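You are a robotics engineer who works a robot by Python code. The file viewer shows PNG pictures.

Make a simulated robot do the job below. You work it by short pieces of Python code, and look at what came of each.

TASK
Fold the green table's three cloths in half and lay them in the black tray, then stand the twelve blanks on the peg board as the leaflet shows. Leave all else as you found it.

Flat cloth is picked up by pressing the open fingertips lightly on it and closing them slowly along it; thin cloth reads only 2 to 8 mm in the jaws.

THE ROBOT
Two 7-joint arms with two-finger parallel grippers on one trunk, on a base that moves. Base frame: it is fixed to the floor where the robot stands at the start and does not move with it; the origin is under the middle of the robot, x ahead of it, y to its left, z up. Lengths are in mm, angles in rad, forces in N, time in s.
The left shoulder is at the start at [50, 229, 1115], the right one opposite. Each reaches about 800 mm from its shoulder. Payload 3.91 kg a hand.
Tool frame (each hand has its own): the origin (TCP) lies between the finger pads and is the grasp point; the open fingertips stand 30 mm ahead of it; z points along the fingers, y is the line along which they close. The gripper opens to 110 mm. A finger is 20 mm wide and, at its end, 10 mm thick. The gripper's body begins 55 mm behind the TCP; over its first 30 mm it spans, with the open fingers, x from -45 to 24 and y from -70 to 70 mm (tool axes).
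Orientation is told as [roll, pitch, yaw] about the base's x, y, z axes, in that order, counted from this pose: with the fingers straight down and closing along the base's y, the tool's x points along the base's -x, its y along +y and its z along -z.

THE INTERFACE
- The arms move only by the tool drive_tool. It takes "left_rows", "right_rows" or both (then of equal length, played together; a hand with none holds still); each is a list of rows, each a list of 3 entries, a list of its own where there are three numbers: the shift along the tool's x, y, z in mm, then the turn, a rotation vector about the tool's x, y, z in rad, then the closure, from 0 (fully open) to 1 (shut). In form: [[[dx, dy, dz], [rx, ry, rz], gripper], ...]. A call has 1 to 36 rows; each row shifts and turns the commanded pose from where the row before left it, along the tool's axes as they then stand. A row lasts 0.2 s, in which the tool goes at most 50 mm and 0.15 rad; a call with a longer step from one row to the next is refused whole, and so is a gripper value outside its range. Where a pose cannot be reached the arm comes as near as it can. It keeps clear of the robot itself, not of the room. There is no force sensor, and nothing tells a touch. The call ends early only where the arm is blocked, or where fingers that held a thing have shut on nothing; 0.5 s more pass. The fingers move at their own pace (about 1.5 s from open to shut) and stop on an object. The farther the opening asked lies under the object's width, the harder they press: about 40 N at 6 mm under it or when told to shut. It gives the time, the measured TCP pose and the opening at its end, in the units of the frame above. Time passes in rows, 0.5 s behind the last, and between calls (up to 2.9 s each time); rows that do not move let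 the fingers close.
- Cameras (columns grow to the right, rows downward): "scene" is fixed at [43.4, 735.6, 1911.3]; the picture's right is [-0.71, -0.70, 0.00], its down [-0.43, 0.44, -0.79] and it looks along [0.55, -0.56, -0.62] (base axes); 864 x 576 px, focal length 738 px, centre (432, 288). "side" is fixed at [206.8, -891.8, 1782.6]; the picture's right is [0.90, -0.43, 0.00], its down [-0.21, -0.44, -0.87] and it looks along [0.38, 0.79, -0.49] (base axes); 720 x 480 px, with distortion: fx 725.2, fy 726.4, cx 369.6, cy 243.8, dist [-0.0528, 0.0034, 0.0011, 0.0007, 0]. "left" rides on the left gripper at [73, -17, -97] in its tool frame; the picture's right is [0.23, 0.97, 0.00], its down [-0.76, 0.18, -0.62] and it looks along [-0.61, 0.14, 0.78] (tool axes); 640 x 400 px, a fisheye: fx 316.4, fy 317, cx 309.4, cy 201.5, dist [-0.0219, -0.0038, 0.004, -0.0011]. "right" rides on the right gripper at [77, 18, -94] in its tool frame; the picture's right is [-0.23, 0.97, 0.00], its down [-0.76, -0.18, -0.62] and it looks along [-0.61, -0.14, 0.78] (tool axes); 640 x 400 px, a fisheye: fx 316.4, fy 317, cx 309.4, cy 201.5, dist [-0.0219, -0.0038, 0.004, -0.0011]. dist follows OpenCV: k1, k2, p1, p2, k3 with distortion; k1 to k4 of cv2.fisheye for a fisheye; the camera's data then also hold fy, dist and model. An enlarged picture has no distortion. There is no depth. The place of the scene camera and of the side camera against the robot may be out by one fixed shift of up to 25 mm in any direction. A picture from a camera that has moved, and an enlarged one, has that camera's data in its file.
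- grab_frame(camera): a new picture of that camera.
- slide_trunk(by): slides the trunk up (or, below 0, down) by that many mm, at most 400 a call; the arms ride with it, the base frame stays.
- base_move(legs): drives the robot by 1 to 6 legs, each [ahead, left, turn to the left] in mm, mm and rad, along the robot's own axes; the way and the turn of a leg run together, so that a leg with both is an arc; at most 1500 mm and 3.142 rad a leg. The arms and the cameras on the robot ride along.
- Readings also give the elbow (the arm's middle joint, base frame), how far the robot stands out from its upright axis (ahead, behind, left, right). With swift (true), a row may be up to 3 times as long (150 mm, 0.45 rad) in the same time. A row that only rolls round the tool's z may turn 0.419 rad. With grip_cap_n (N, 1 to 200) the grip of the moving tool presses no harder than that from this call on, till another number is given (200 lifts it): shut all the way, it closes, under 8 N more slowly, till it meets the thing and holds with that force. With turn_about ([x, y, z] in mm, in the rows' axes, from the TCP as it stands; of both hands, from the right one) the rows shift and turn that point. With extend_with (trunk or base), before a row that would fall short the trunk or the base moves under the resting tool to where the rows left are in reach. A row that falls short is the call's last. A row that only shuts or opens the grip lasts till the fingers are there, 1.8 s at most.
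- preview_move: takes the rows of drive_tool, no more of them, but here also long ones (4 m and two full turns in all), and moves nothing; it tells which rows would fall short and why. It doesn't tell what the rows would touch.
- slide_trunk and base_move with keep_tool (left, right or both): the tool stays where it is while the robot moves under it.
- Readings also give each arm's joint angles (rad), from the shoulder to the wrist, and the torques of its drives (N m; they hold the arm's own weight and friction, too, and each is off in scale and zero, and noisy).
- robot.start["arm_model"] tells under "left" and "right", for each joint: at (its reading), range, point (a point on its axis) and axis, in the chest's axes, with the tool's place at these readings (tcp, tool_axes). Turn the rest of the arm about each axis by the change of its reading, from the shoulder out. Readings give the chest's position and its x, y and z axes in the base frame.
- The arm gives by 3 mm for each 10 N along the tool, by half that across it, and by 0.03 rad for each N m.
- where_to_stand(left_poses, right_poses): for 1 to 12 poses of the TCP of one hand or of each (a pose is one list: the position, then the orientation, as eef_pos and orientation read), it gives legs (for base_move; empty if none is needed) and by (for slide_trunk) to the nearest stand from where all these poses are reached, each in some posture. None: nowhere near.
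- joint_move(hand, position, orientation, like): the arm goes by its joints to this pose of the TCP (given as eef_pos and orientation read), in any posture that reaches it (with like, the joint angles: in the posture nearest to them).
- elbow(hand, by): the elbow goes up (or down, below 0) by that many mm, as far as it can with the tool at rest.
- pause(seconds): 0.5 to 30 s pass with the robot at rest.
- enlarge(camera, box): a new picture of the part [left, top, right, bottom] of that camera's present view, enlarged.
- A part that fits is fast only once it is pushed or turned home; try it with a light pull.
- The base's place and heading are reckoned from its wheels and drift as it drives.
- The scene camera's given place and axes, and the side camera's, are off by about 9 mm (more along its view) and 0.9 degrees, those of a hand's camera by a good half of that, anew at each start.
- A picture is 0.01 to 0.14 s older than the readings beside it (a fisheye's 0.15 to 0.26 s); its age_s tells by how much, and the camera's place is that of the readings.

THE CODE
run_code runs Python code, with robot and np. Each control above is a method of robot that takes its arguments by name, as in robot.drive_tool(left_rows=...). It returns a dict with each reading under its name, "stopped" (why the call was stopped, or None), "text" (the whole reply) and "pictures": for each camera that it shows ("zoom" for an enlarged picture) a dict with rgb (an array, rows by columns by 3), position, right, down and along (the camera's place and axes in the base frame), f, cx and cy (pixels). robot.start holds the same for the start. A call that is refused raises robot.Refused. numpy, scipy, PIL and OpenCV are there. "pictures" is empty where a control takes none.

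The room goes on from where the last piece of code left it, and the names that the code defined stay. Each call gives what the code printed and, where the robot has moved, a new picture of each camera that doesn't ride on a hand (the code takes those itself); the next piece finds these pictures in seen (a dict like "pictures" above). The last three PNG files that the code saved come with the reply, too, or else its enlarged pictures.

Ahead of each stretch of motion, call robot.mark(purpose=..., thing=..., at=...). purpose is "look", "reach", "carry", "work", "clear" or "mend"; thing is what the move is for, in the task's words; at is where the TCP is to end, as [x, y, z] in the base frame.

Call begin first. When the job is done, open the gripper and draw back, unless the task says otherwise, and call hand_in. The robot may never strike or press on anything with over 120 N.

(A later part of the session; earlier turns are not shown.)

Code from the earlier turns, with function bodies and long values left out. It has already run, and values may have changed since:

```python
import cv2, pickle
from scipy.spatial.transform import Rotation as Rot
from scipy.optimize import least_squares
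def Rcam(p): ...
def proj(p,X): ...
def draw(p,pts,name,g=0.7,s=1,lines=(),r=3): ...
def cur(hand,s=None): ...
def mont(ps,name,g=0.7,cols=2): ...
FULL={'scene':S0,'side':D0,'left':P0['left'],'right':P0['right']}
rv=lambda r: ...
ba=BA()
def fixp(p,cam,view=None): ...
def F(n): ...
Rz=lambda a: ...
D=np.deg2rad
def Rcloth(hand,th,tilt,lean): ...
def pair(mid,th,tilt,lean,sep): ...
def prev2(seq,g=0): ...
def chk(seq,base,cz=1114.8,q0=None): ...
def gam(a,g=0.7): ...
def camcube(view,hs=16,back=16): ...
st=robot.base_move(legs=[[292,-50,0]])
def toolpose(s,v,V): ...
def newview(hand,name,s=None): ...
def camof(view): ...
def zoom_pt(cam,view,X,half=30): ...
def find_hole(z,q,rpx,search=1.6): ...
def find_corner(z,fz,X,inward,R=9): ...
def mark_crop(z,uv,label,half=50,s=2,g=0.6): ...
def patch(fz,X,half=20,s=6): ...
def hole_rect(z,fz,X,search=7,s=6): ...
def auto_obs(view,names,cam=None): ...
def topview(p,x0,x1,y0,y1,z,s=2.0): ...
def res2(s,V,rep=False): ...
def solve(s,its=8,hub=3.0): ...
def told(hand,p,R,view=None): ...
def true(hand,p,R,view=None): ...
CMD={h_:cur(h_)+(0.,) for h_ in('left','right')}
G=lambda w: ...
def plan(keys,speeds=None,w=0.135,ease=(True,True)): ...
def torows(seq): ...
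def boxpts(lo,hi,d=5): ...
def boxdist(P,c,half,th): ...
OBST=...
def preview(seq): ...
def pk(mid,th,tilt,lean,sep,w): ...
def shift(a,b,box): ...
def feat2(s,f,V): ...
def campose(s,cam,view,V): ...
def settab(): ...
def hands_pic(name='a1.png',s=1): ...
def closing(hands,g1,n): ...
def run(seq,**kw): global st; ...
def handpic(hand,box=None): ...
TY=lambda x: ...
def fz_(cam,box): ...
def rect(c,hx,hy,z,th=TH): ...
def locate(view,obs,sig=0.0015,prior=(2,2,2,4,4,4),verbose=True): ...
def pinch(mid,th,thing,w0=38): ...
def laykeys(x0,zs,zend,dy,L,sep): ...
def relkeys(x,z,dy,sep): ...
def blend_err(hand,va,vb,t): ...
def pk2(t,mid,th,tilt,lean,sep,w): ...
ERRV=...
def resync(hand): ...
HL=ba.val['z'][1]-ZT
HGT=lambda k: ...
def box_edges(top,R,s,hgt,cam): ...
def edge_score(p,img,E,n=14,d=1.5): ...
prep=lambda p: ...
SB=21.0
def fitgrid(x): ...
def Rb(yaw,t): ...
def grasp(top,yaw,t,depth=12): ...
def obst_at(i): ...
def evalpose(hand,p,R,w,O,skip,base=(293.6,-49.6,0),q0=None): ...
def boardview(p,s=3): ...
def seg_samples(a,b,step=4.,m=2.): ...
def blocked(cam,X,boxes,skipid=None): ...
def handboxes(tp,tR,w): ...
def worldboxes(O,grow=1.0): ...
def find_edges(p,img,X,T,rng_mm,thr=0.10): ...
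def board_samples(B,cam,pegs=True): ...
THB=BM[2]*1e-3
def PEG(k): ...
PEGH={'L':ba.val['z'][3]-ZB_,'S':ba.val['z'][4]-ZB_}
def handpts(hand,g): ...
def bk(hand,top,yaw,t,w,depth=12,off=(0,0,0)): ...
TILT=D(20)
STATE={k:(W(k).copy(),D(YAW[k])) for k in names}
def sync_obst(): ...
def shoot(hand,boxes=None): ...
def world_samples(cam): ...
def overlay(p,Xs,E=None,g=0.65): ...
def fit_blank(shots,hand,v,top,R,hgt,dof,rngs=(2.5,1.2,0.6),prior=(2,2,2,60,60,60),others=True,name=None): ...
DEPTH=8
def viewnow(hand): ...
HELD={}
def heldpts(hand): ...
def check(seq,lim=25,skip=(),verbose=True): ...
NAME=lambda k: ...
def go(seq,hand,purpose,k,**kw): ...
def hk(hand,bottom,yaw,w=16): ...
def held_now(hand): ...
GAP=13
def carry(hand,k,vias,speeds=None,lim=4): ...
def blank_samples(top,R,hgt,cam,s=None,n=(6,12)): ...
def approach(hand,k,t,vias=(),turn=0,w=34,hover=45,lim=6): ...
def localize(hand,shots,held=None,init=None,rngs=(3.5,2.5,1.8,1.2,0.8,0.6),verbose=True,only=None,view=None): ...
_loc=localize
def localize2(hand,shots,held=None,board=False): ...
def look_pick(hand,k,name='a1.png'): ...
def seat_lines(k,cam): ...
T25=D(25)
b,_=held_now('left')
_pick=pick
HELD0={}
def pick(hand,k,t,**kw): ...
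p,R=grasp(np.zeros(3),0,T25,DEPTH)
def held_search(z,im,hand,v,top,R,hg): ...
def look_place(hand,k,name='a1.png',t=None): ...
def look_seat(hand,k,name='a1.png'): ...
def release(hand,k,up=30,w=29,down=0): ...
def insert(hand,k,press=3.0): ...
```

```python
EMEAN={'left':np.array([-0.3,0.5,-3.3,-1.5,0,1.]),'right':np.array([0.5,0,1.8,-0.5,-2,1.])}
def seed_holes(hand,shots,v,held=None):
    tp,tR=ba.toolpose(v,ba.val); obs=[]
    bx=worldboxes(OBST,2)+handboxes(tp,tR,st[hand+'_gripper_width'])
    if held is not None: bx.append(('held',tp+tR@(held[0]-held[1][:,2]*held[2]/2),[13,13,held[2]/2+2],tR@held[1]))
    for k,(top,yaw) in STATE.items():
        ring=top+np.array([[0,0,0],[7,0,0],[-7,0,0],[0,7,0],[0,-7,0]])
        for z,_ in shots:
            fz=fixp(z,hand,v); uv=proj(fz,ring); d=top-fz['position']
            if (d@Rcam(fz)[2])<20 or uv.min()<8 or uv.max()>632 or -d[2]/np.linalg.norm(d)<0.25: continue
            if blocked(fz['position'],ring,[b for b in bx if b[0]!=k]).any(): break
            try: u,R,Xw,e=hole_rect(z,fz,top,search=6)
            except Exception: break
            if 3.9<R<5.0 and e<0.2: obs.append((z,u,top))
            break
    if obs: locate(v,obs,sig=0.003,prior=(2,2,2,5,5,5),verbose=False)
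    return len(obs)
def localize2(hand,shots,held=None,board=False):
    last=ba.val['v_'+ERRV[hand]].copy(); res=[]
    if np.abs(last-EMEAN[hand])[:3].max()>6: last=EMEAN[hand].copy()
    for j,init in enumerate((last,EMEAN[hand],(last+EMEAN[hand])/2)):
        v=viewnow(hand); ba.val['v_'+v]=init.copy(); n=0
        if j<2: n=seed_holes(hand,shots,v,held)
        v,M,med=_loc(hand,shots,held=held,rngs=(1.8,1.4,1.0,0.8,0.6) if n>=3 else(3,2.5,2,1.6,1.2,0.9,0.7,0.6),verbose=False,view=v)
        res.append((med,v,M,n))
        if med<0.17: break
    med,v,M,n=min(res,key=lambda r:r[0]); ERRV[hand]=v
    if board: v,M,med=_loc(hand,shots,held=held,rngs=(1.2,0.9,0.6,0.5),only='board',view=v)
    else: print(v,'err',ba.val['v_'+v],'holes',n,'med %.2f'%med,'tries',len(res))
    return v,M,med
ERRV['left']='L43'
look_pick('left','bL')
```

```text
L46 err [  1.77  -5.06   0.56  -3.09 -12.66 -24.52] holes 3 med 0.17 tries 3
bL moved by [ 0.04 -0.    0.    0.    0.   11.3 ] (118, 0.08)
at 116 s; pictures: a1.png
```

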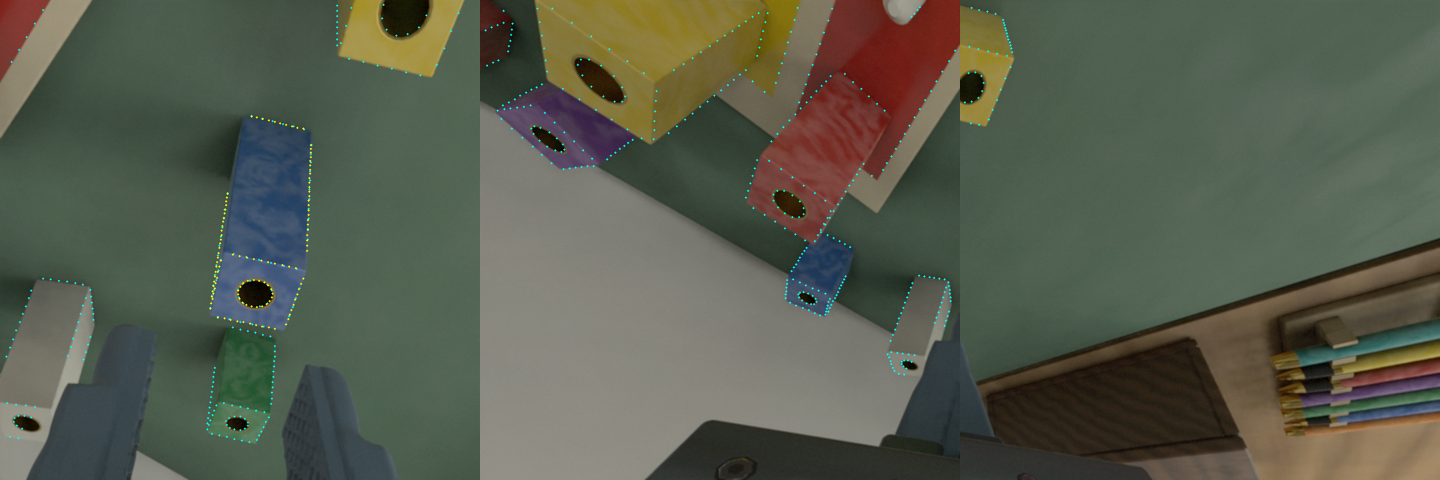

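```python
sh=shoot('left',[[215,0,415,200],[40,20,250,230],[390,40,600,250],[170,60,330,220]])
v=ERRV['left']
for i in range(2):
    n=seed_holes('left',sh,v); print(n,ba.val['v_'+v])
    v,M,med=_loc('left',sh,rngs=(1.5,1.2,1.0,0.8,0.6),view=v)
mont([overlay(fixp(z,'left',v),[(Xo,(0,255,255))]) for z,Xo,*_ in M],'a1.png',cols=2)
b=fz_('side',[380,295,520,400]); L_=[]
for k,(top,yaw) in STATE.items(): L_+=[list(e) for e in box_edges(top,Rz(yaw),SB,HGT(k),b['position'])]
draw(b,[],'a2.png',lines=L_,s=1.5)
```

```text
6 [  1.82  -5.02   0.4   -2.92 -12.85 -24.28]
L46 err [  1.86  -5.04   0.59  -3.31 -11.95 -24.63] n 751 med 0.17 in 0.72
6 [  1.85  -5.01   0.42  -3.02 -12.4  -24.39]
L46 err [  1.86  -5.04   0.59  -3.31 -11.93 -24.63] n 751 med 0.17 in 0.72
at 116 s; pictures: a1.png, a2.png
```

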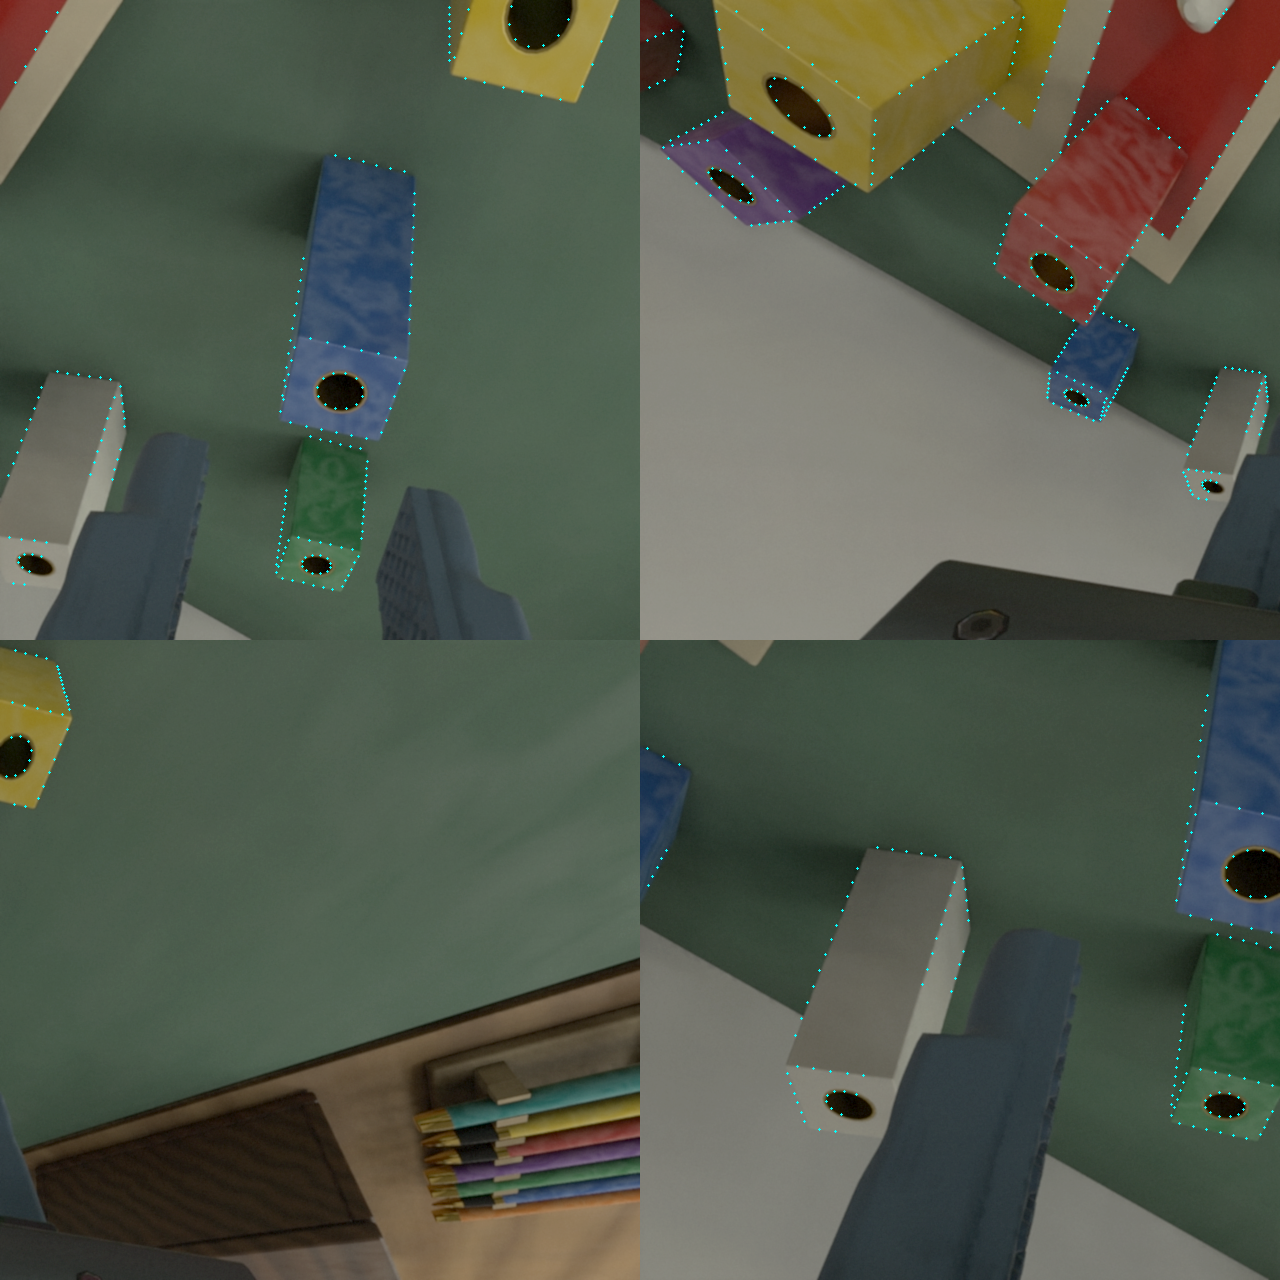

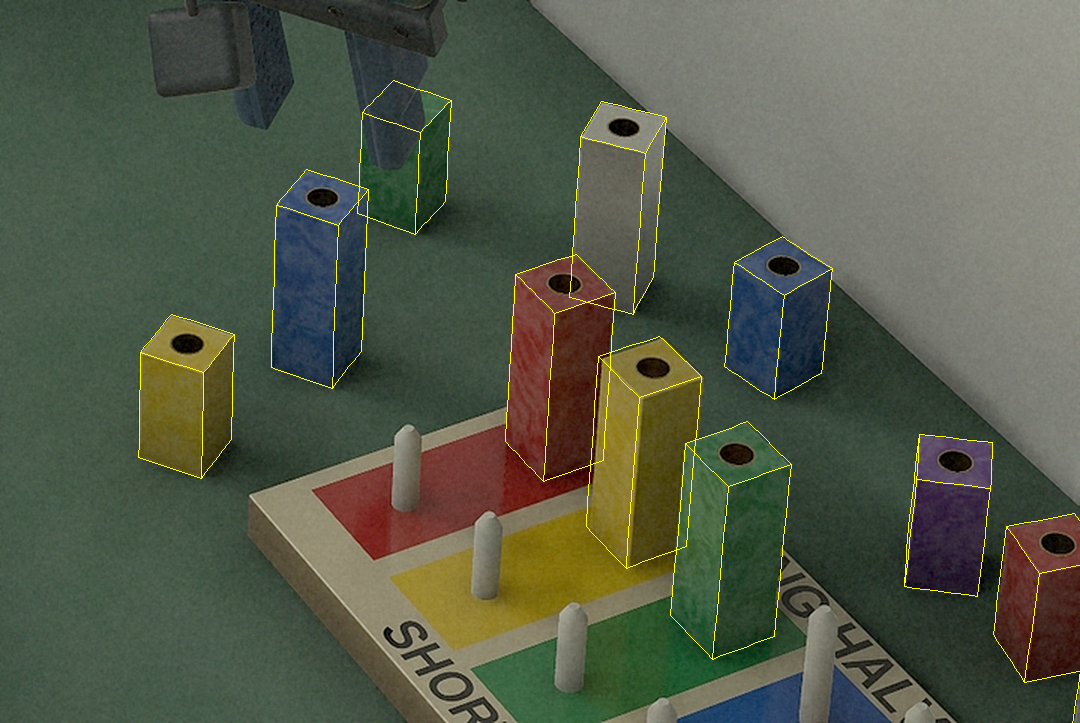

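```python
def carry(hand,k,vias,speeds=None,lim=4):
    b,yaw=held_now(hand); tgt=PEG(k)+[0,0,PEGH[k[1]]+GAP]
    pts=[b]+[np.array(v,float) for v in vias]+[tgt]; L=np.r_[0,np.cumsum([np.linalg.norm((pts[i+1]-pts[i])[:2]) for i in range(len(pts)-1)])]; L/=L[-1]
    e0=ba.val['v_'+ERRV[hand]].copy(); keys=[]; keep=ERRV[hand]; ERRV[hand]='mix'+hand
    for j,(p,l) in enumerate(zip(pts[1:],L[1:])):
        a=min(1,l*1.5); ba.val['v_mix'+hand]=(1-a)*e0+a*EMEAN[hand]
        keys.append(hk(hand,p,yaw+(THB-yaw)*min(1,l*1.15)))
    seq=plan(keys,speeds or [24]+[38]*(len(keys)-2)+[28])
    ba.val['v_mix'+hand]=(e0+EMEAN[hand])/2
    wv=check(seq,22); ba.val['v_mix'+hand]=EMEAN[hand].copy()
    if any(d<lim for kk,(d,i) in wv.items() if i>1): ERRV[hand]=keep; print('too near'); raise SystemExit
    go(seq,hand,'carry',k); resync(hand)
pick('left','bL',TILT)
b,_=held_now('left')
carry('left','bL',[b+[0,0,40],[820,140,893],[816,30,900],[852,-40,907]],speeds=[24,30,38,32,14],lim=6)
look_place('left','bL','a2.png')
```

```text
5 rows; near: {'left bL': (6.5, 4)}
left at [825.5 176.8 896.7] lag [-0.01  0.38 -0.18] [ 5. -4. -2.] w 20.6 tq [12.87, -0.66, 4.26, -1.7, -0.18, -0.11, -0.01]
t 118.0 chest [293.9, -49.7, 1115.0]
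11 rows; near: {'held rL': (20.0, 4), 'held gL': (7.7, 7.5), 'left shelf': (10.2, 8), 'left arm shelf': (15.6, 8), 'held peg_bL': (14.9, 10)}
left at [862.3 -44.7 970.6] lag [ 0.79  0.45 -0.25] [0. 2. 1.] w 20.6 tq [14.67, 0.43, 4.04, -2.12, -0.22, -0.31, 0.03]
t 120.6 chest [293.6, -49.7, 1113.5]
L49 err [-0.81  0.68 -2.72 -3.21  0.89 -2.01] n 512 med 0.04 in 0.96
held pitch,dx,dz [-2.    2.25  1.8 ] [-0.06  1.01  0.02  1.05 -0.27 -0.03] (64, 0.06) bottom-peg [ 2.    1.31 15.29] lean [-0.71  0.39]
at 121 s; pictures: scene, side, a2.png
```

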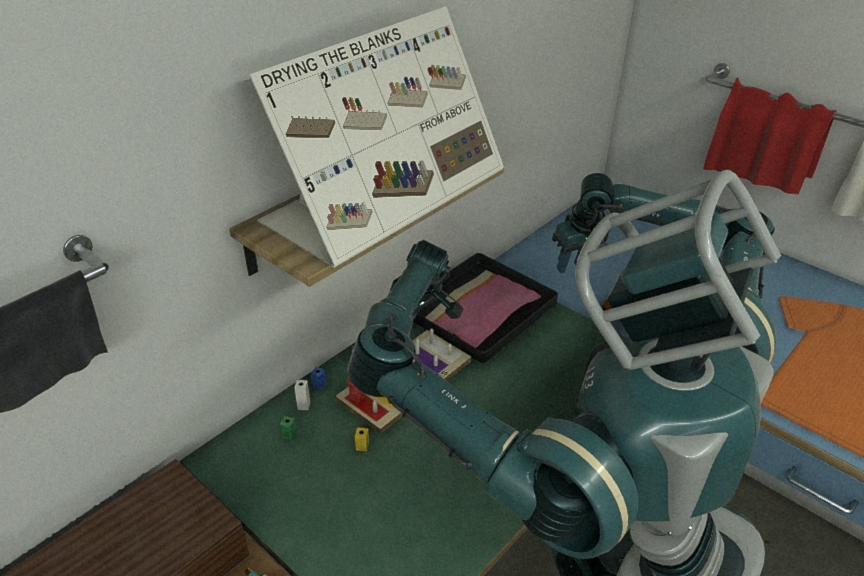

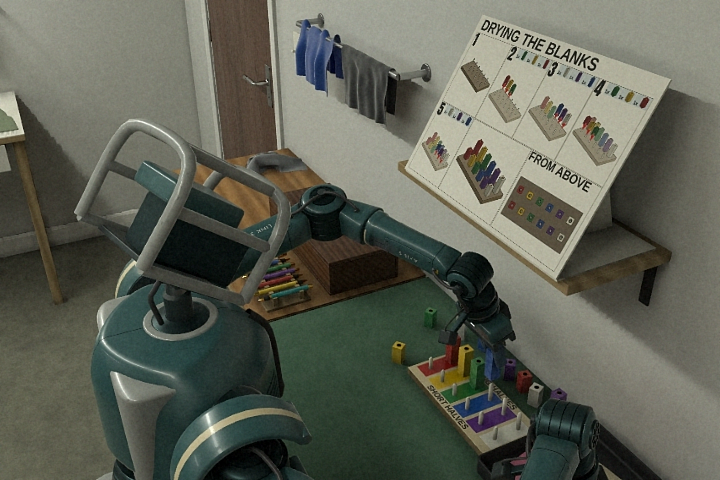

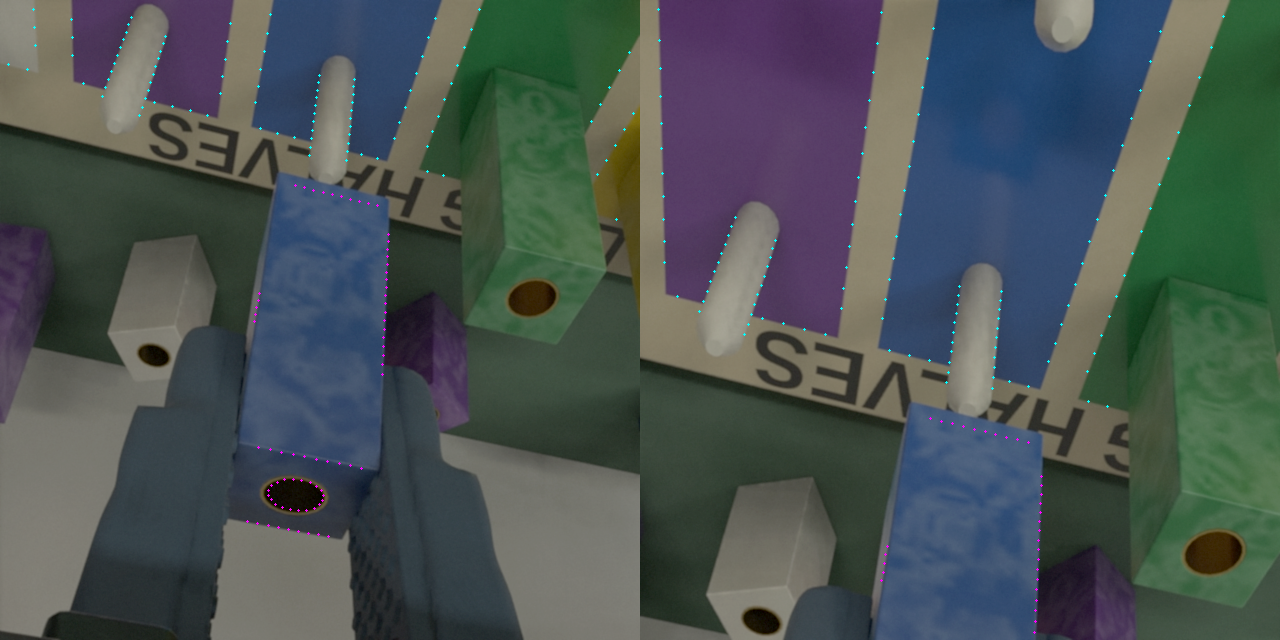

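```python
def held_search(z,im,hand,v,top,R,hg):
    p=fixp(z,hand,v); cam=p['position']; tp,tR=ba.toolpose(v,ba.val); ax=R[:,1]; c0=top-R[:,2]*12
    X,T=blank_samples(top,R,hg,cam,n=(10,24)); vis=~blocked(cam,X,handboxes(tp,tR,st[hand+'_gripper_width'])); X,T=X[vis],T[vis]
    uv=proj(p,X); tv=proj(p,X+T*.5)-uv; tv/=np.linalg.norm(tv,axis=1)[:,None]; nv=np.c_[-tv[:,1],tv[:,0]]
    grp=np.r_[0,np.cumsum((np.linalg.norm(np.diff(T,axis=0),axis=1)>0.6)|(np.linalg.norm(np.diff(X,axis=0),axis=1)>5))]
    gx=cv2.Sobel(im,cv2.CV_32F,1,0,ksize=3); gy=cv2.Sobel(im,cv2.CV_32F,0,1,ksize=3); Rc=Rcam(p); best=[]
    Gm=np.eye(grp.max()+1)[grp].T; cnt=Gm.sum(1)
    DX,DZ=[a.ravel() for a in np.meshgrid(np.arange(-4.5,4.6,0.15),np.arange(-4.5,5.6,0.15))]
    for pit in np.arange(-18,18.1,3):
        Y=(X-c0)@rv(ax*pit*1e-3).T+c0
        c=(Y[None]+(DX[:,None]*R[:,0]+DZ[:,None]*R[:,2])[:,None]-cam)@Rc.T; u=(c[...,:2]/c[...,2:]*p['f']+[p['cx'],p['cy']]).astype(np.float32)
        g=cv2.remap(gx,u,None,cv2.INTER_LINEAR)*nv[None,:,:1]+cv2.remap(gy,u,None,cv2.INTER_LINEAR)*nv[None,:,1:]
        sc=(np.sqrt(np.linalg.norm(np.einsum('gn,mnc->mgc',Gm,g),axis=2)/cnt)*np.sqrt(cnt)).sum(1)*(1-0.02*(pit/12)**2-0.002*DZ**2)
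        i=sc.argmax(); best.append((sc[i],pit,DX[i],DZ[i]))
    sc,pit,dx,dz=max(best); Q=rv(ax*pit*1e-3)
    return Q@(top-c0)+c0+R[:,0]*dx+R[:,2]*dz,Q@R,np.array([pit,dx,dz])
look_place('left','bL','a2.png')
```

```text
L50 err [-0.82  0.67 -2.72 -3.16  0.8  -1.99] n 511 med 0.04 in 0.95
held pitch,dx,dz [ 3.   -1.5   4.35] [-0.03  0.1   0.03 -5.41  0.29 -0.1 ] (77, 0.06) bottom-peg [-2.   -0.02 17.86] lean [4.76 6.92]
at 121 s; pictures: a2.png
```

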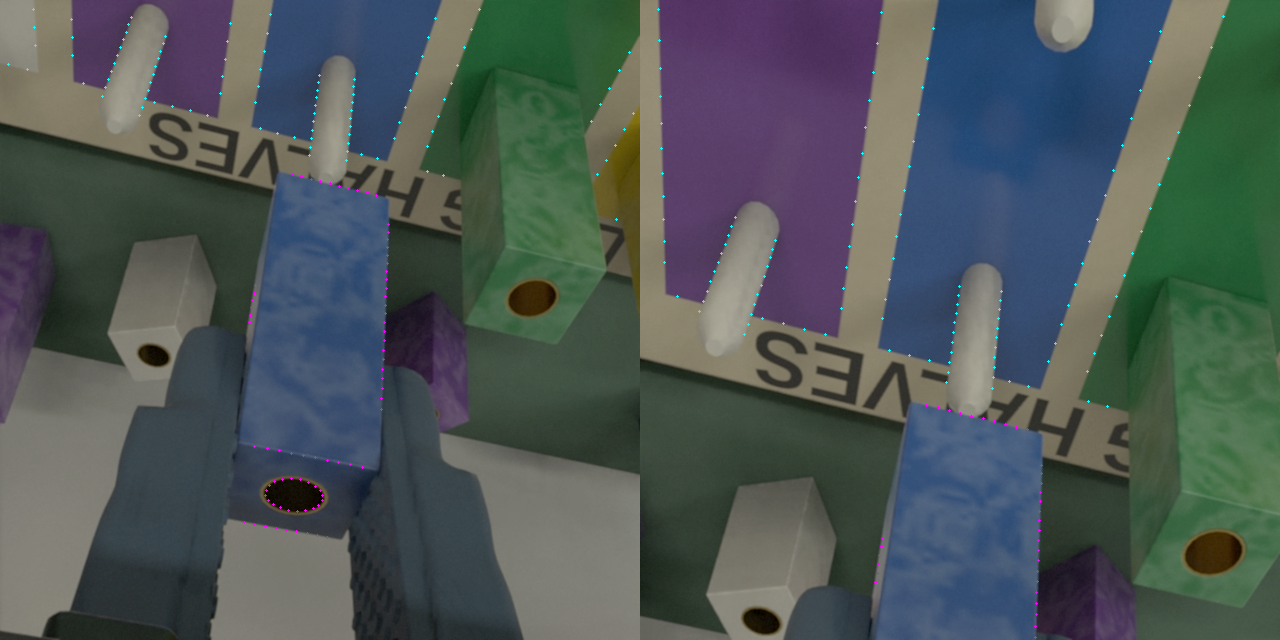

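```python
def side_check(hand,name='a3.png',cam='side'):
    tp,tR=true(hand,*CMD[hand][:2]); top,Rh,hg,k=HELD[hand]; t=tp+tR@top; R=tR@Rh
    u,v=proj(fixp(FULL[cam],cam),t-[0,0,hg*0.8]); z=fz_(cam,[u-45,v-34,u+45,v+34]); im=prep(z); c=z['position']
    X,T=blank_samples(t,R,hg,c,n=(10,24)); vis=~blocked(c,X,handboxes(tp,tR,st[hand+'_gripper_width'])+[b for b in worldboxes(OBST) if b[0]!='board'])&(X[:,2]<t[2]-20); X,T=X[vis],T[vis]; x=np.zeros(2)
    for rng in(2.5,1.5,0.8):
        e,nv,ppm,ok=find_edges(z,im,X+[x[0],0,x[1]],T,rng,thr=0.06)
        s=least_squares(lambda x:np.r_[(((proj(z,X+[x[0],0,x[1]])-e)*nv).sum(1)/ppm)[ok],x*0.1],x,loss='cauchy',f_scale=0.3); x=s.x
    print(cam,'says dx,dz',x,'n',ok.sum(),'med %.2f'%np.median(np.abs(s.fun[:-2])))
    overlay(z,[(X,(255,0,255))]).save(name); return x
side_check('left','a1.png')
```

```text
side says dx,dz [ 1.04 -0.4 ] n 62 med 0.09
at 121 s; pictures: a1.png
```

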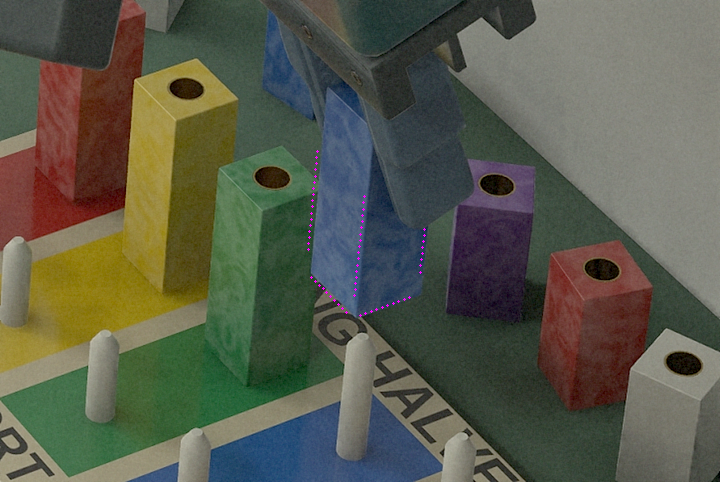

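```python
def side_apply(hand,x,wt=0.8):
    tp,tR=true(hand,*CMD[hand][:2]); top,Rh,hg,k=HELD[hand]; HELD[hand]=(top+tR.T@np.array([x[0],0,x[1]])*wt,Rh,hg,k)
side_apply('left',[1.04,-0.4])
def look_seat(hand,k,name='a1.png'):
    sh=shoot(hand,[[210,30,420,240],[60,0,270,210],[370,10,580,220]]); keep=ERRV[hand]; v,M,med=localize2(hand,sh,held=HELD[hand],board=True)
    tp,tR=ba.toolpose(v,ba.val); top,Rh,hg,_=HELD[hand]
    t2,R2,x,q,Xb=fit_blank(sh[:1],hand,v,tp+tR@top,tR@Rh,hg,[1,1,1,1,1,1],prior=(.2,.5,.4,3,3,1),others=False,rngs=(1.0,0.5))
    bot=t2-R2[:,2]*hg; print('slip',x,q,'bottom-seat',bot-PEG(k),'lean',R2[:2,2]*1e3)
    overlay(fixp(sh[0][0],hand,v),[(M[0][1],(0,255,255)),(Xb,(255,0,255))]).save(name); ERRV[hand]=keep
    d=bot-PEG(k)
    if med>0.2 or not -1.5<d[2]<3 or np.abs(d[:2]).max()>2.0 or q[1]>0.25: print('seat unsure'); raise SystemExit
    return d
insert('left','bL'); d=look_seat('left','bL','a2.png')
```

```text
left at [863.3 -45.5 912.4] lag [ 0.63 -0.03  3.23] [-0. -3. -2.] w 20.6 tq [10.71, -0.21, 2.88, -1.7, 0.11, -0.4, -0.03]
t 123.1 chest [293.1, -49.4, 1113.6]
lag change [ 0.15 -0.35  3.39]
L51 err [ 0.91  0.7  -1.07 -4.81 -4.31 -3.5 ] n 377 med 0.04 in 0.96
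slip [-0.99 -0.08  0.5  -0.24 -0.12 -0.13] (77, 0.04) bottom-seat [ 1.08 -0.17 -0.82] lean [-5.23  1.89]
at 123 s; pictures: scene, side, a2.png
```

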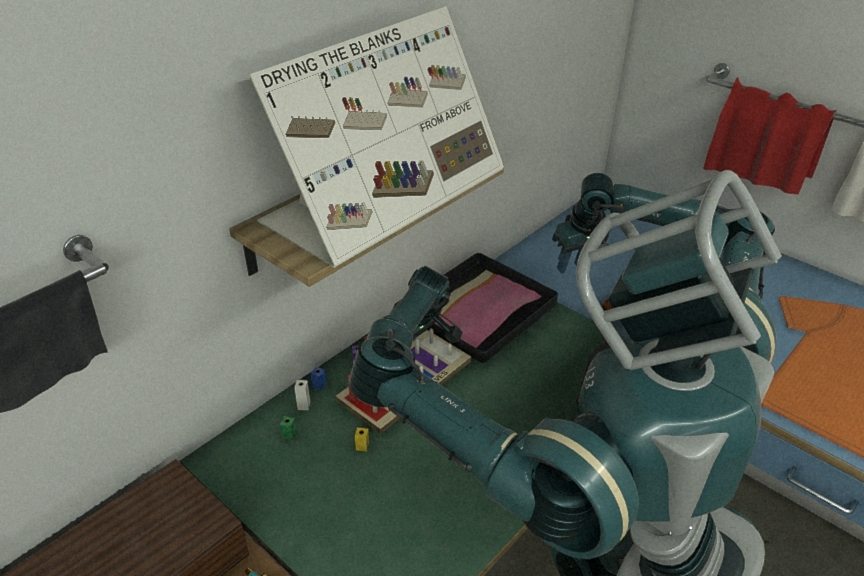

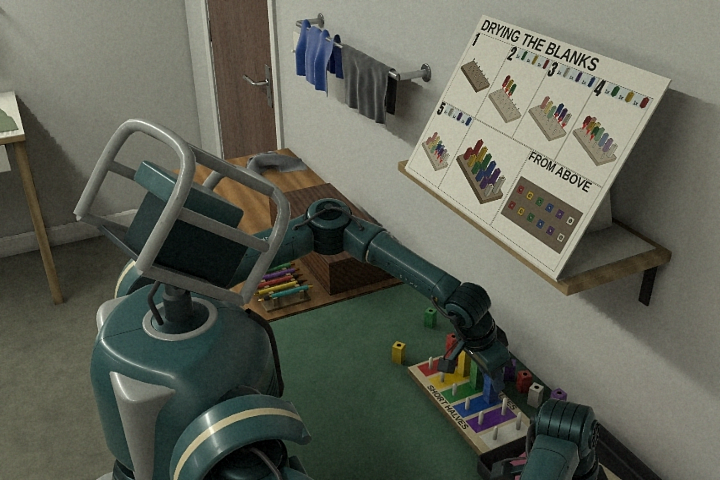

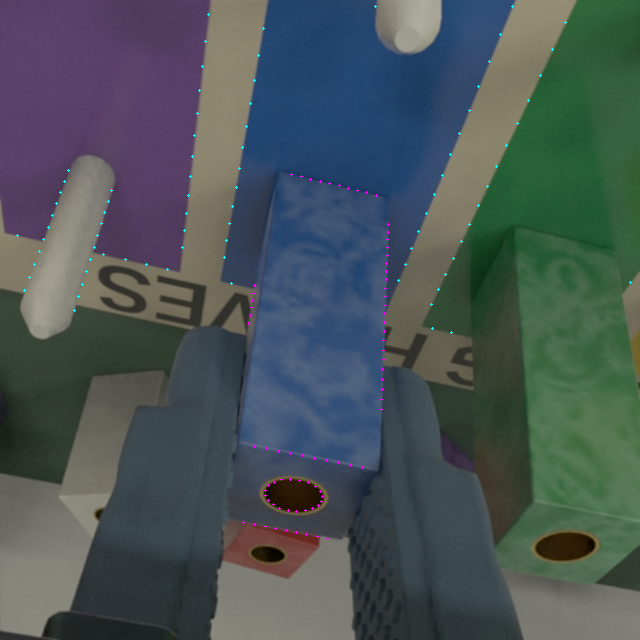

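```python
def set_mean(hand):
    ba.val['v_mix'+hand]=EMEAN[hand].copy(); ERRV[hand]='mix'+hand
def approach_seq(hand,k,t,vias=(),turn=0,w=34,hover=45,speed=40):
    set_mean(hand)
    top,yaw=STATE[k]; yaw=yaw+turn; tp,tR=true(hand,*CMD[hand][:2]); p1,R1=grasp(top,yaw,t,DEPTH); p1=p1+[0,0,hover]
    pts=[tp]+[np.array(v,float) for v in vias]+[p1]; L=np.r_[0,np.cumsum([np.linalg.norm(pts[i+1]-pts[i]) for i in range(len(pts)-1)])]; L/=L[-1]
    r=Rot.from_matrix(R1@tR.T).as_rotvec()
    return plan([{hand:told(hand,p,rv(r*l)@tR)+(G(w),)} for p,l in zip(pts[1:],L[1:])],speed)
def approach(hand,k,t,vias=(),lim=6,**kw):
    seq=approach_seq(hand,k,t,vias,**kw); wv=check(seq,20)
    if any(d<lim for kk,(d,i) in wv.items() if i>0.6): print('too near'); raise SystemExit
    go(seq,hand,'reach',k); resync(hand)
def merge(a,b):
    n=max(len(a),len(b)); return [{**a[min(i,len(a)-1)],**b[min(i,len(b)-1)]} for i in range(n)]
def insert(hand,k,press=2.2):
    P=PEG(k); hp=PEGH[k[1]]
    seq=plan([hk(hand,P+[0,0,hp+5],THB),hk(hand,P+[0,0,hp-10],THB),hk(hand,P+[0,0,5],THB),hk(hand,P-[0,0,press],THB)],[6,5,10,5])
    z0=cur(hand)[0]-CMD[hand][0]
    go(seq,hand,'carry',k); lag=cur(hand)[0]-CMD[hand][0]-z0; print('lag change',lag); return lag
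release('left','bL',up=37)
sl=approach_seq('left','wL',T25,[[885,20,957],[915,125,956]],hover=47)
sr=approach_seq('right','pL',T25,[[880,-230,968]],w=32,hover=47)
seq=merge(sl,sr); wv=check(seq,40)
if all(d>8 for kk,(d,i) in wv.items() if i>0.6):
    go(seq,'right','reach','pL'); resync('left'); resync('right')
    look_pick('right','pL')
```

```text
left at [863.2 -45.  946.1] lag [ 0.53  0.47 -0.07] [-0. -3. -2.] w 28.5 tq [14.97, 0.3, 4.21, -2.67, -0.09, -0.17, -0.03]
t 124.6 chest [293.8, -49.9, 1113.4]
11 rows; near: {'left arm shelf': (25.2, 3), 'left peg_bL': (29.5, -0.5), 'left peg_gL': (30.2, -0.5), 'left peg_pL': (36.7, -0.5), 'left gL': (8.5, -0.5), 'left bL': (8.1, -0.5), 'left yL': (19.4, 1), 'left shelf': (33.0, 2), 'left rL': (25.8, 2), 'right shelf': (10.2, 3.5), 'right arm shelf': (21.0, 5), 'right leaflet': (38.2, 4.5), 'left wL': (23.9, 10), 'right pL': (23.6, 10), 'right wall': (37.5, 10)}
left at [928.9 160.3 946.9] lag [-0.17 -0.38 -0.22] [ 3. -2. -1.] w 33.4 tq [15.39, -0.35, 3.79, -2.94, -0.21, -0.19, -0.03]
right at [ 952.5 -126.2  942.2] lag [-0.26  1.25  0.16] [-3. -6.  3.] w 31.8 tq [15.45, 0.79, 4.15, -1.12, -0.3, -0.45, 0.0]
t 127.2 chest [293.8, -49.8, 1113.0]
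R52 err [ 1.49 -0.25  4.3   0.02 14.11 -8.22] holes 5 med 0.10 tries 1
pL moved by [ 0.09 -0.09  0.    0.    0.   -1.01] (118, 0.05)
at 127 s; pictures: scene, side, a1.png
```

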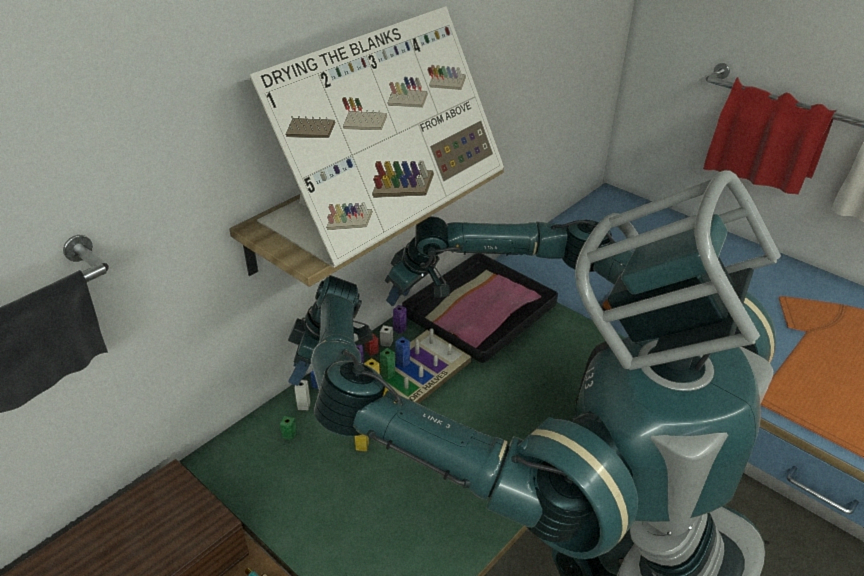

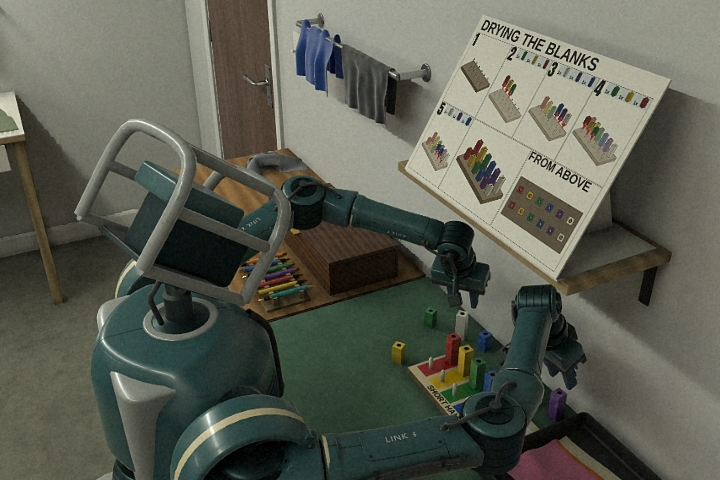

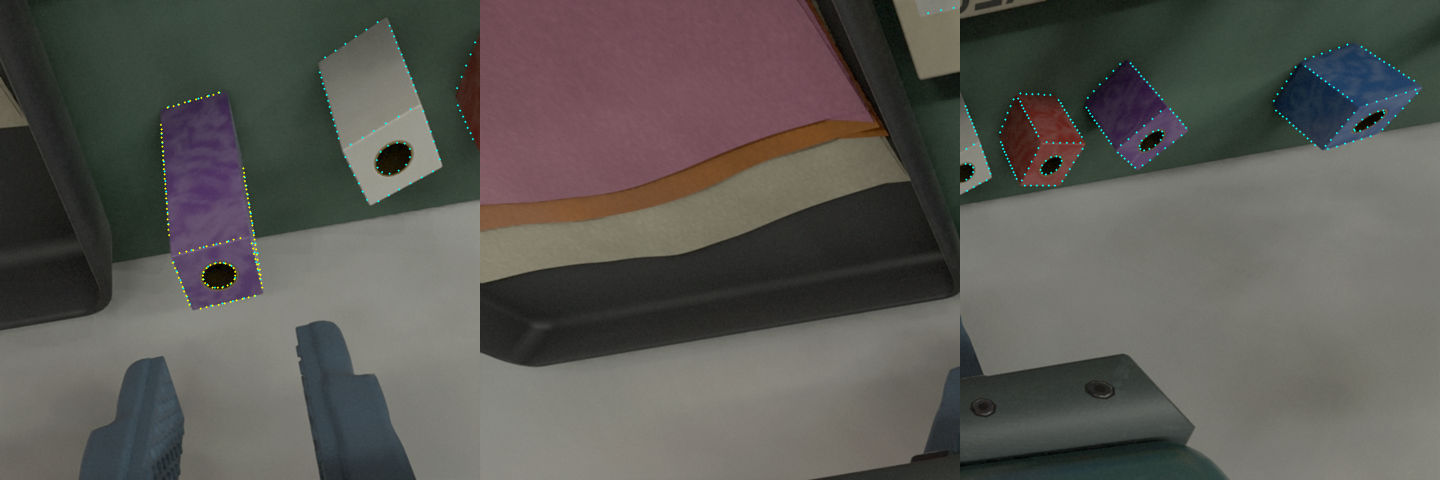

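```python
pick('right','pL',T25,w=32)
b,_=held_now('right')
EMEAN['right']=np.array([0.8,0,3.0,-0.5,3,-2.])
carry('right','pL',[b+[0,0,40],[930,-116,894],[875,-91,905]],speeds=[24,30,30,14],lim=6)
look_place('right','pL','a2.png')
side_check('right','a3.png','scene')
```

```text
5 rows; near: {'right pL': (5.5, 4)}
right at [ 952.4 -127.6  892.5] lag [ 0.54 -0.33 -0.05] [-1. -2. -7.] w 20.7 tq [15.06, 0.66, 4.76, -0.81, -0.26, -0.3, -0.08]
t 129.0 chest [293.8, -49.8, 1113.0]
8 rows; near: {'right trayL': (19.0, -0.5), 'right wS': (18.2, -0.5), 'right shelf': (18.2, 5), 'held peg_pL': (13.6, 7)}
right at [860.7 -88.6 964.5] lag [0.62 0.03 0.51] [-5. -1.  3.] w 20.6 tq [13.45, 1.41, 5.67, -1.17, -0.37, -0.21, -0.04]
t 131.1 chest [293.8, -49.8, 1113.0]
R53 err [ 0.08 -0.58  3.22 -6.99 -0.1   2.  ] n 417 med 0.06 in 0.90
held pitch,dx,dz [18.    1.2  -0.45] [ 0.05  0.04  0.   -0.84  3.07 -0.  ] (78, 0.03) bottom-peg [-0.04 -1.01 12.94] lean [17.66  8.27]
scene says dx,dz [-0.93  1.05] n 63 med 0.04
at 131 s; pictures: scene, side, a2.png, a3.png
```

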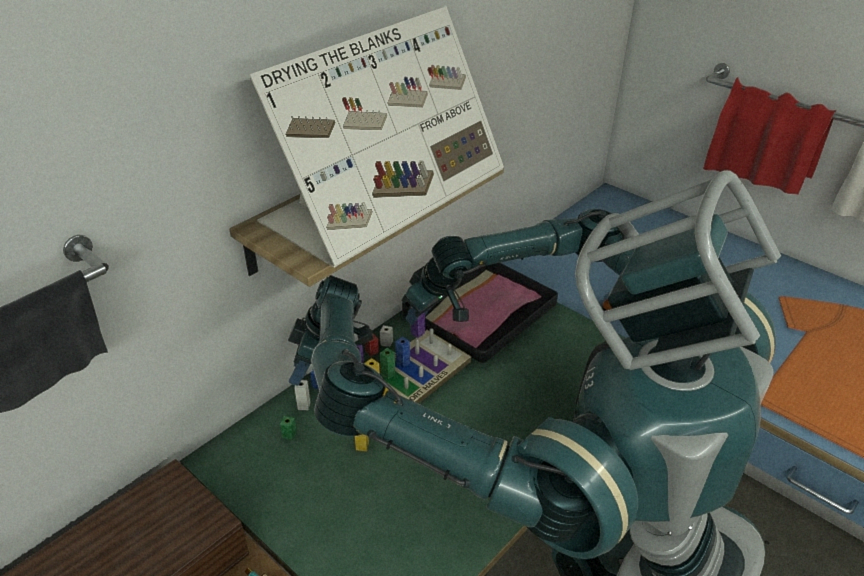

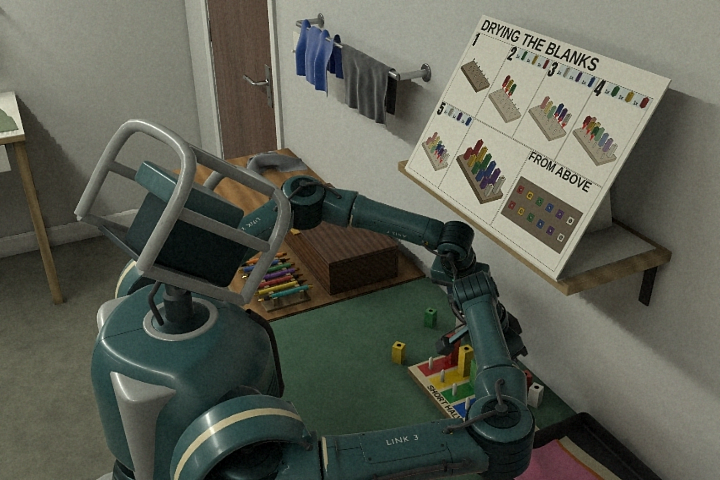

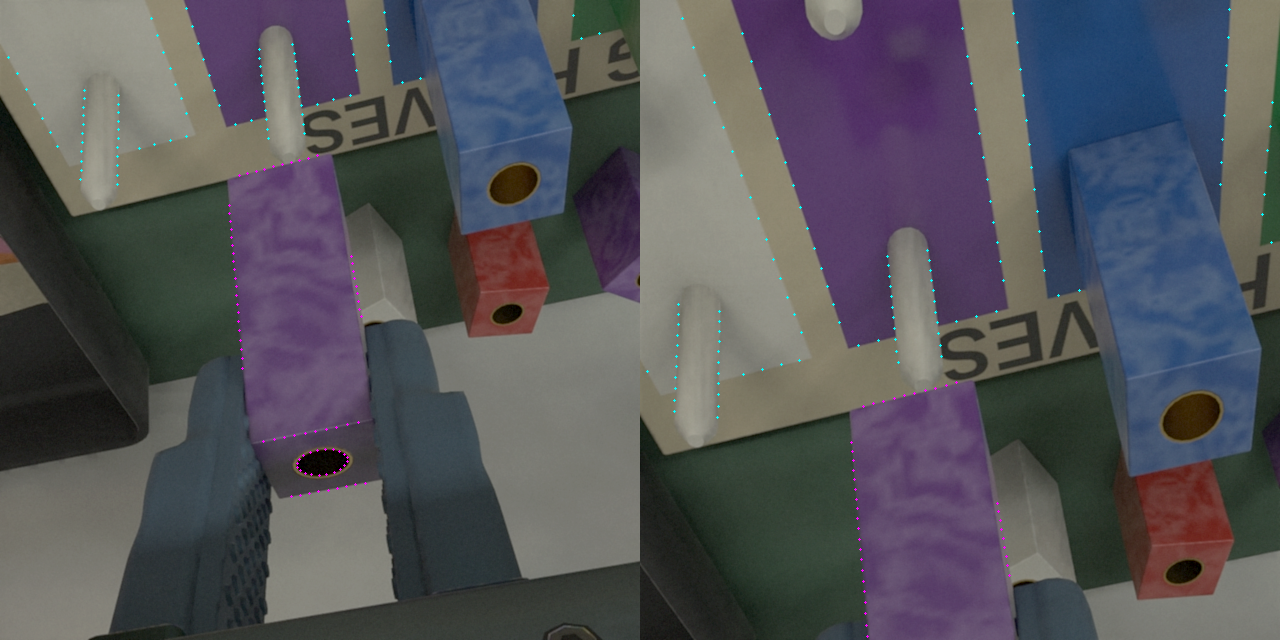

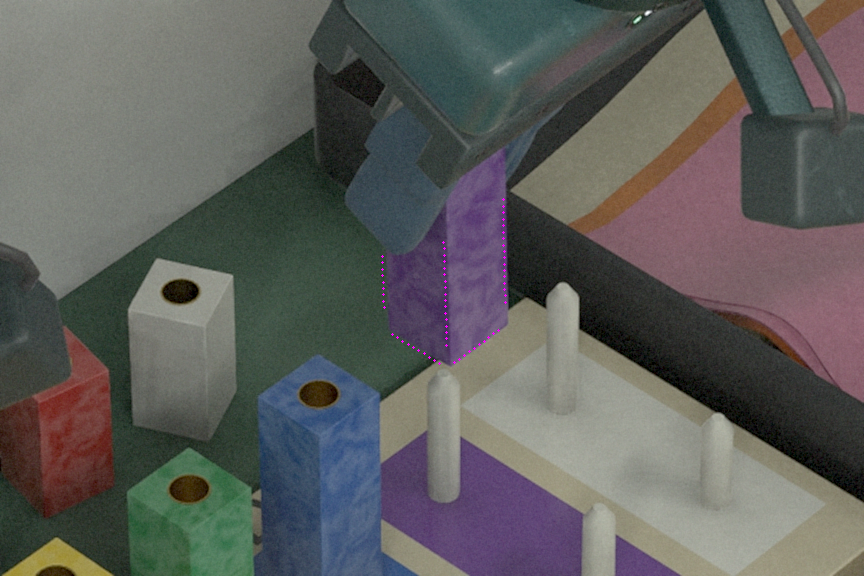

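```python
side_apply('right',[-0.93,1.05],0.5)
insert('right','pL'); d=look_seat('right','pL','a2.png')
```

```text
right at [859.6 -88.3 909.5] lag [-0.01 -0.16  2.2 ] [-5. -2.  1.] w 20.6 tq [11.54, 0.21, 3.74, -1.07, -0.11, -0.33, -0.01]
t 133.3 chest [293.4, -49.9, 1113.1]
lag change [-0.38 -0.17  1.83]
R56 err [ 0.46 -0.86  5.3  -9.5   0.58 -2.83] n 329 med 0.06 in 0.92
slip [ 0.34  0.02 -0.41  0.05 -0.72  0.23] (78, 0.06) bottom-seat [ 0.71 -0.48 -0.53] lean [-0.05  2.46]
at 133 s; pictures: scene, side, a2.png
```

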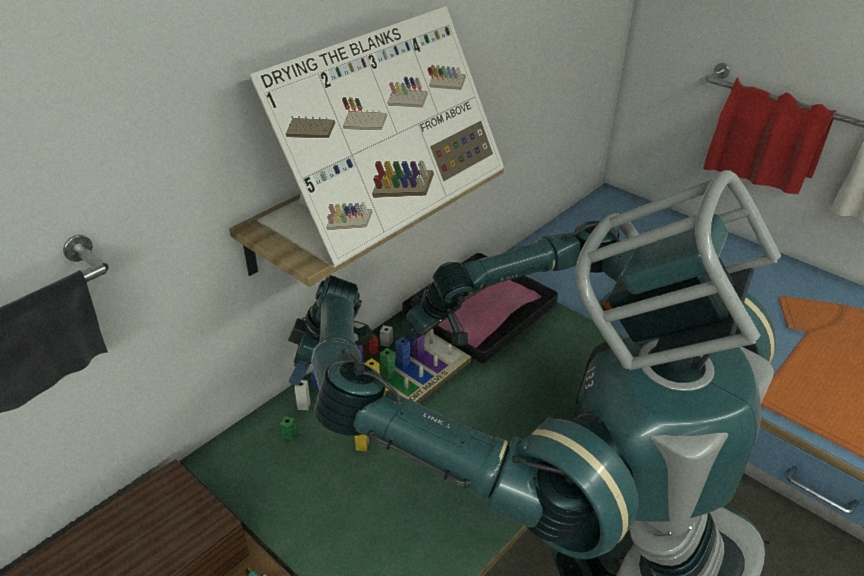

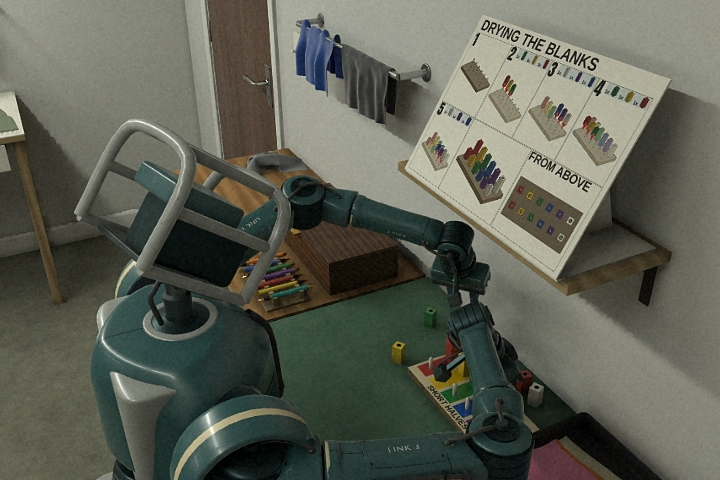

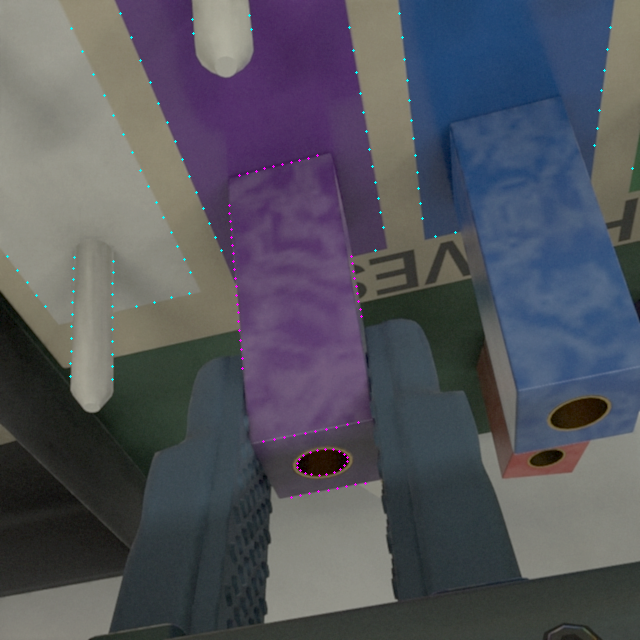

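```python
def release_to(hand,k,keys,up=36,w=29):
    p,R,g=CMD[hand]; HELD.pop(hand); STATE[k]=(PEG(k)+[0,0,HGT(k)],THB); sync_obst()
    CMD[hand]=(p,R,G(w))
    seq=[{hand:(p,R,G(w))}]+plan([{hand:(p+[0,0,up],R,G(w))}]+keys,[14]+[40]*len(keys))
    wv=check(seq,20)
    if any(d<(2.5 if i<3 else 8) for kk,(d,i) in wv.items()): print('too near'); raise SystemExit
    go(seq,hand,'clear',k); resync(hand)
release_to('right','pL',[{'right':told('right',np.array([850,-150,958.]),Rb(0,T25))+(G(34),)},{'right':told('right',np.array([800,-370,958.]),Rb(0,D(22)))+(G(34),)}])
look_pick('left','wL')
pick('left','wL',T25)
b,_=held_now('left')
carry('left','wL',[b+[0,0,40],[926,125,886],[912,0,893],[905,-100,900],[875,-128,905]],speeds=[24,30,38,38,30,14],lim=6)
look_place('left','wL','a2.png')
side_check('left','a3.png')
```

```text
12 rows; near: {'right peg_bL': (15.0, -0.5), 'right peg_pL': (10.5, 0.5), 'right peg_wL': (14.9, -0.5), 'right bL': (3.5, -0.5), 'right pL': (3.9, -0.5)}
right at [ 800.8 -370.2  954.8] lag [-0.11  0.03  0.02] [-1. -5.  2.] w 34.0 tq [9.52, 0.26, 5.84, -1.48, -0.26, -0.19, -0.04]
t 136.4 chest [293.8, -49.8, 1113.0]
L59 err [ 1.17  0.56 -4.88 -1.38 -1.18 -6.88] holes 3 med 0.08 tries 1
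wL moved by [ 0.08  0.09  0.    0.    0.   -0.52] (118, 0.05)
5 rows; near: {'left wL': (6.5, 4)}
left at [927.8 161.1 901.2] lag [ 0.11  0.39 -0.51] [ 3. -4. -0.] w 20.6 tq [15.63, -0.4, 3.64, -2.57, -0.22, -0.17, 0.01]
t 139.1 chest [293.8, -49.9, 1113.0]
13 rows; near: {'held bS': (19.7, 3), 'held pL': (10.7, 10), 'left arm shelf': (20.2, 10), 'left shelf': (20.8, 10), 'held peg_wL': (12.2, 12)}
left at [ 862.7 -133.   969.8] lag [ 0.48  0.08 -0.49] [-4. -4.  1.] w 20.6 tq [14.61, 1.08, 3.84, -2.86, -0.14, -0.22, -0.05]
t 142.2 chest [293.8, -49.9, 1113.0]
L60 err [ 0.67  1.23 -3.11 -7.93 -5.48 -2.69] n 357 med 0.07 in 0.96
held pitch,dx,dz [9.  0.9 0. ] [-0.07 -0.05  0.1  -3.24  0.34 -0.3 ] (79, 0.04) bottom-peg [ 2.    0.06 13.23] lean [ 2.85 10.13]
side says dx,dz [-0.04 -1.62] n 63 med 0.04
at 142 s; pictures: scene, side, a1.png, a2.png, a3.png
```

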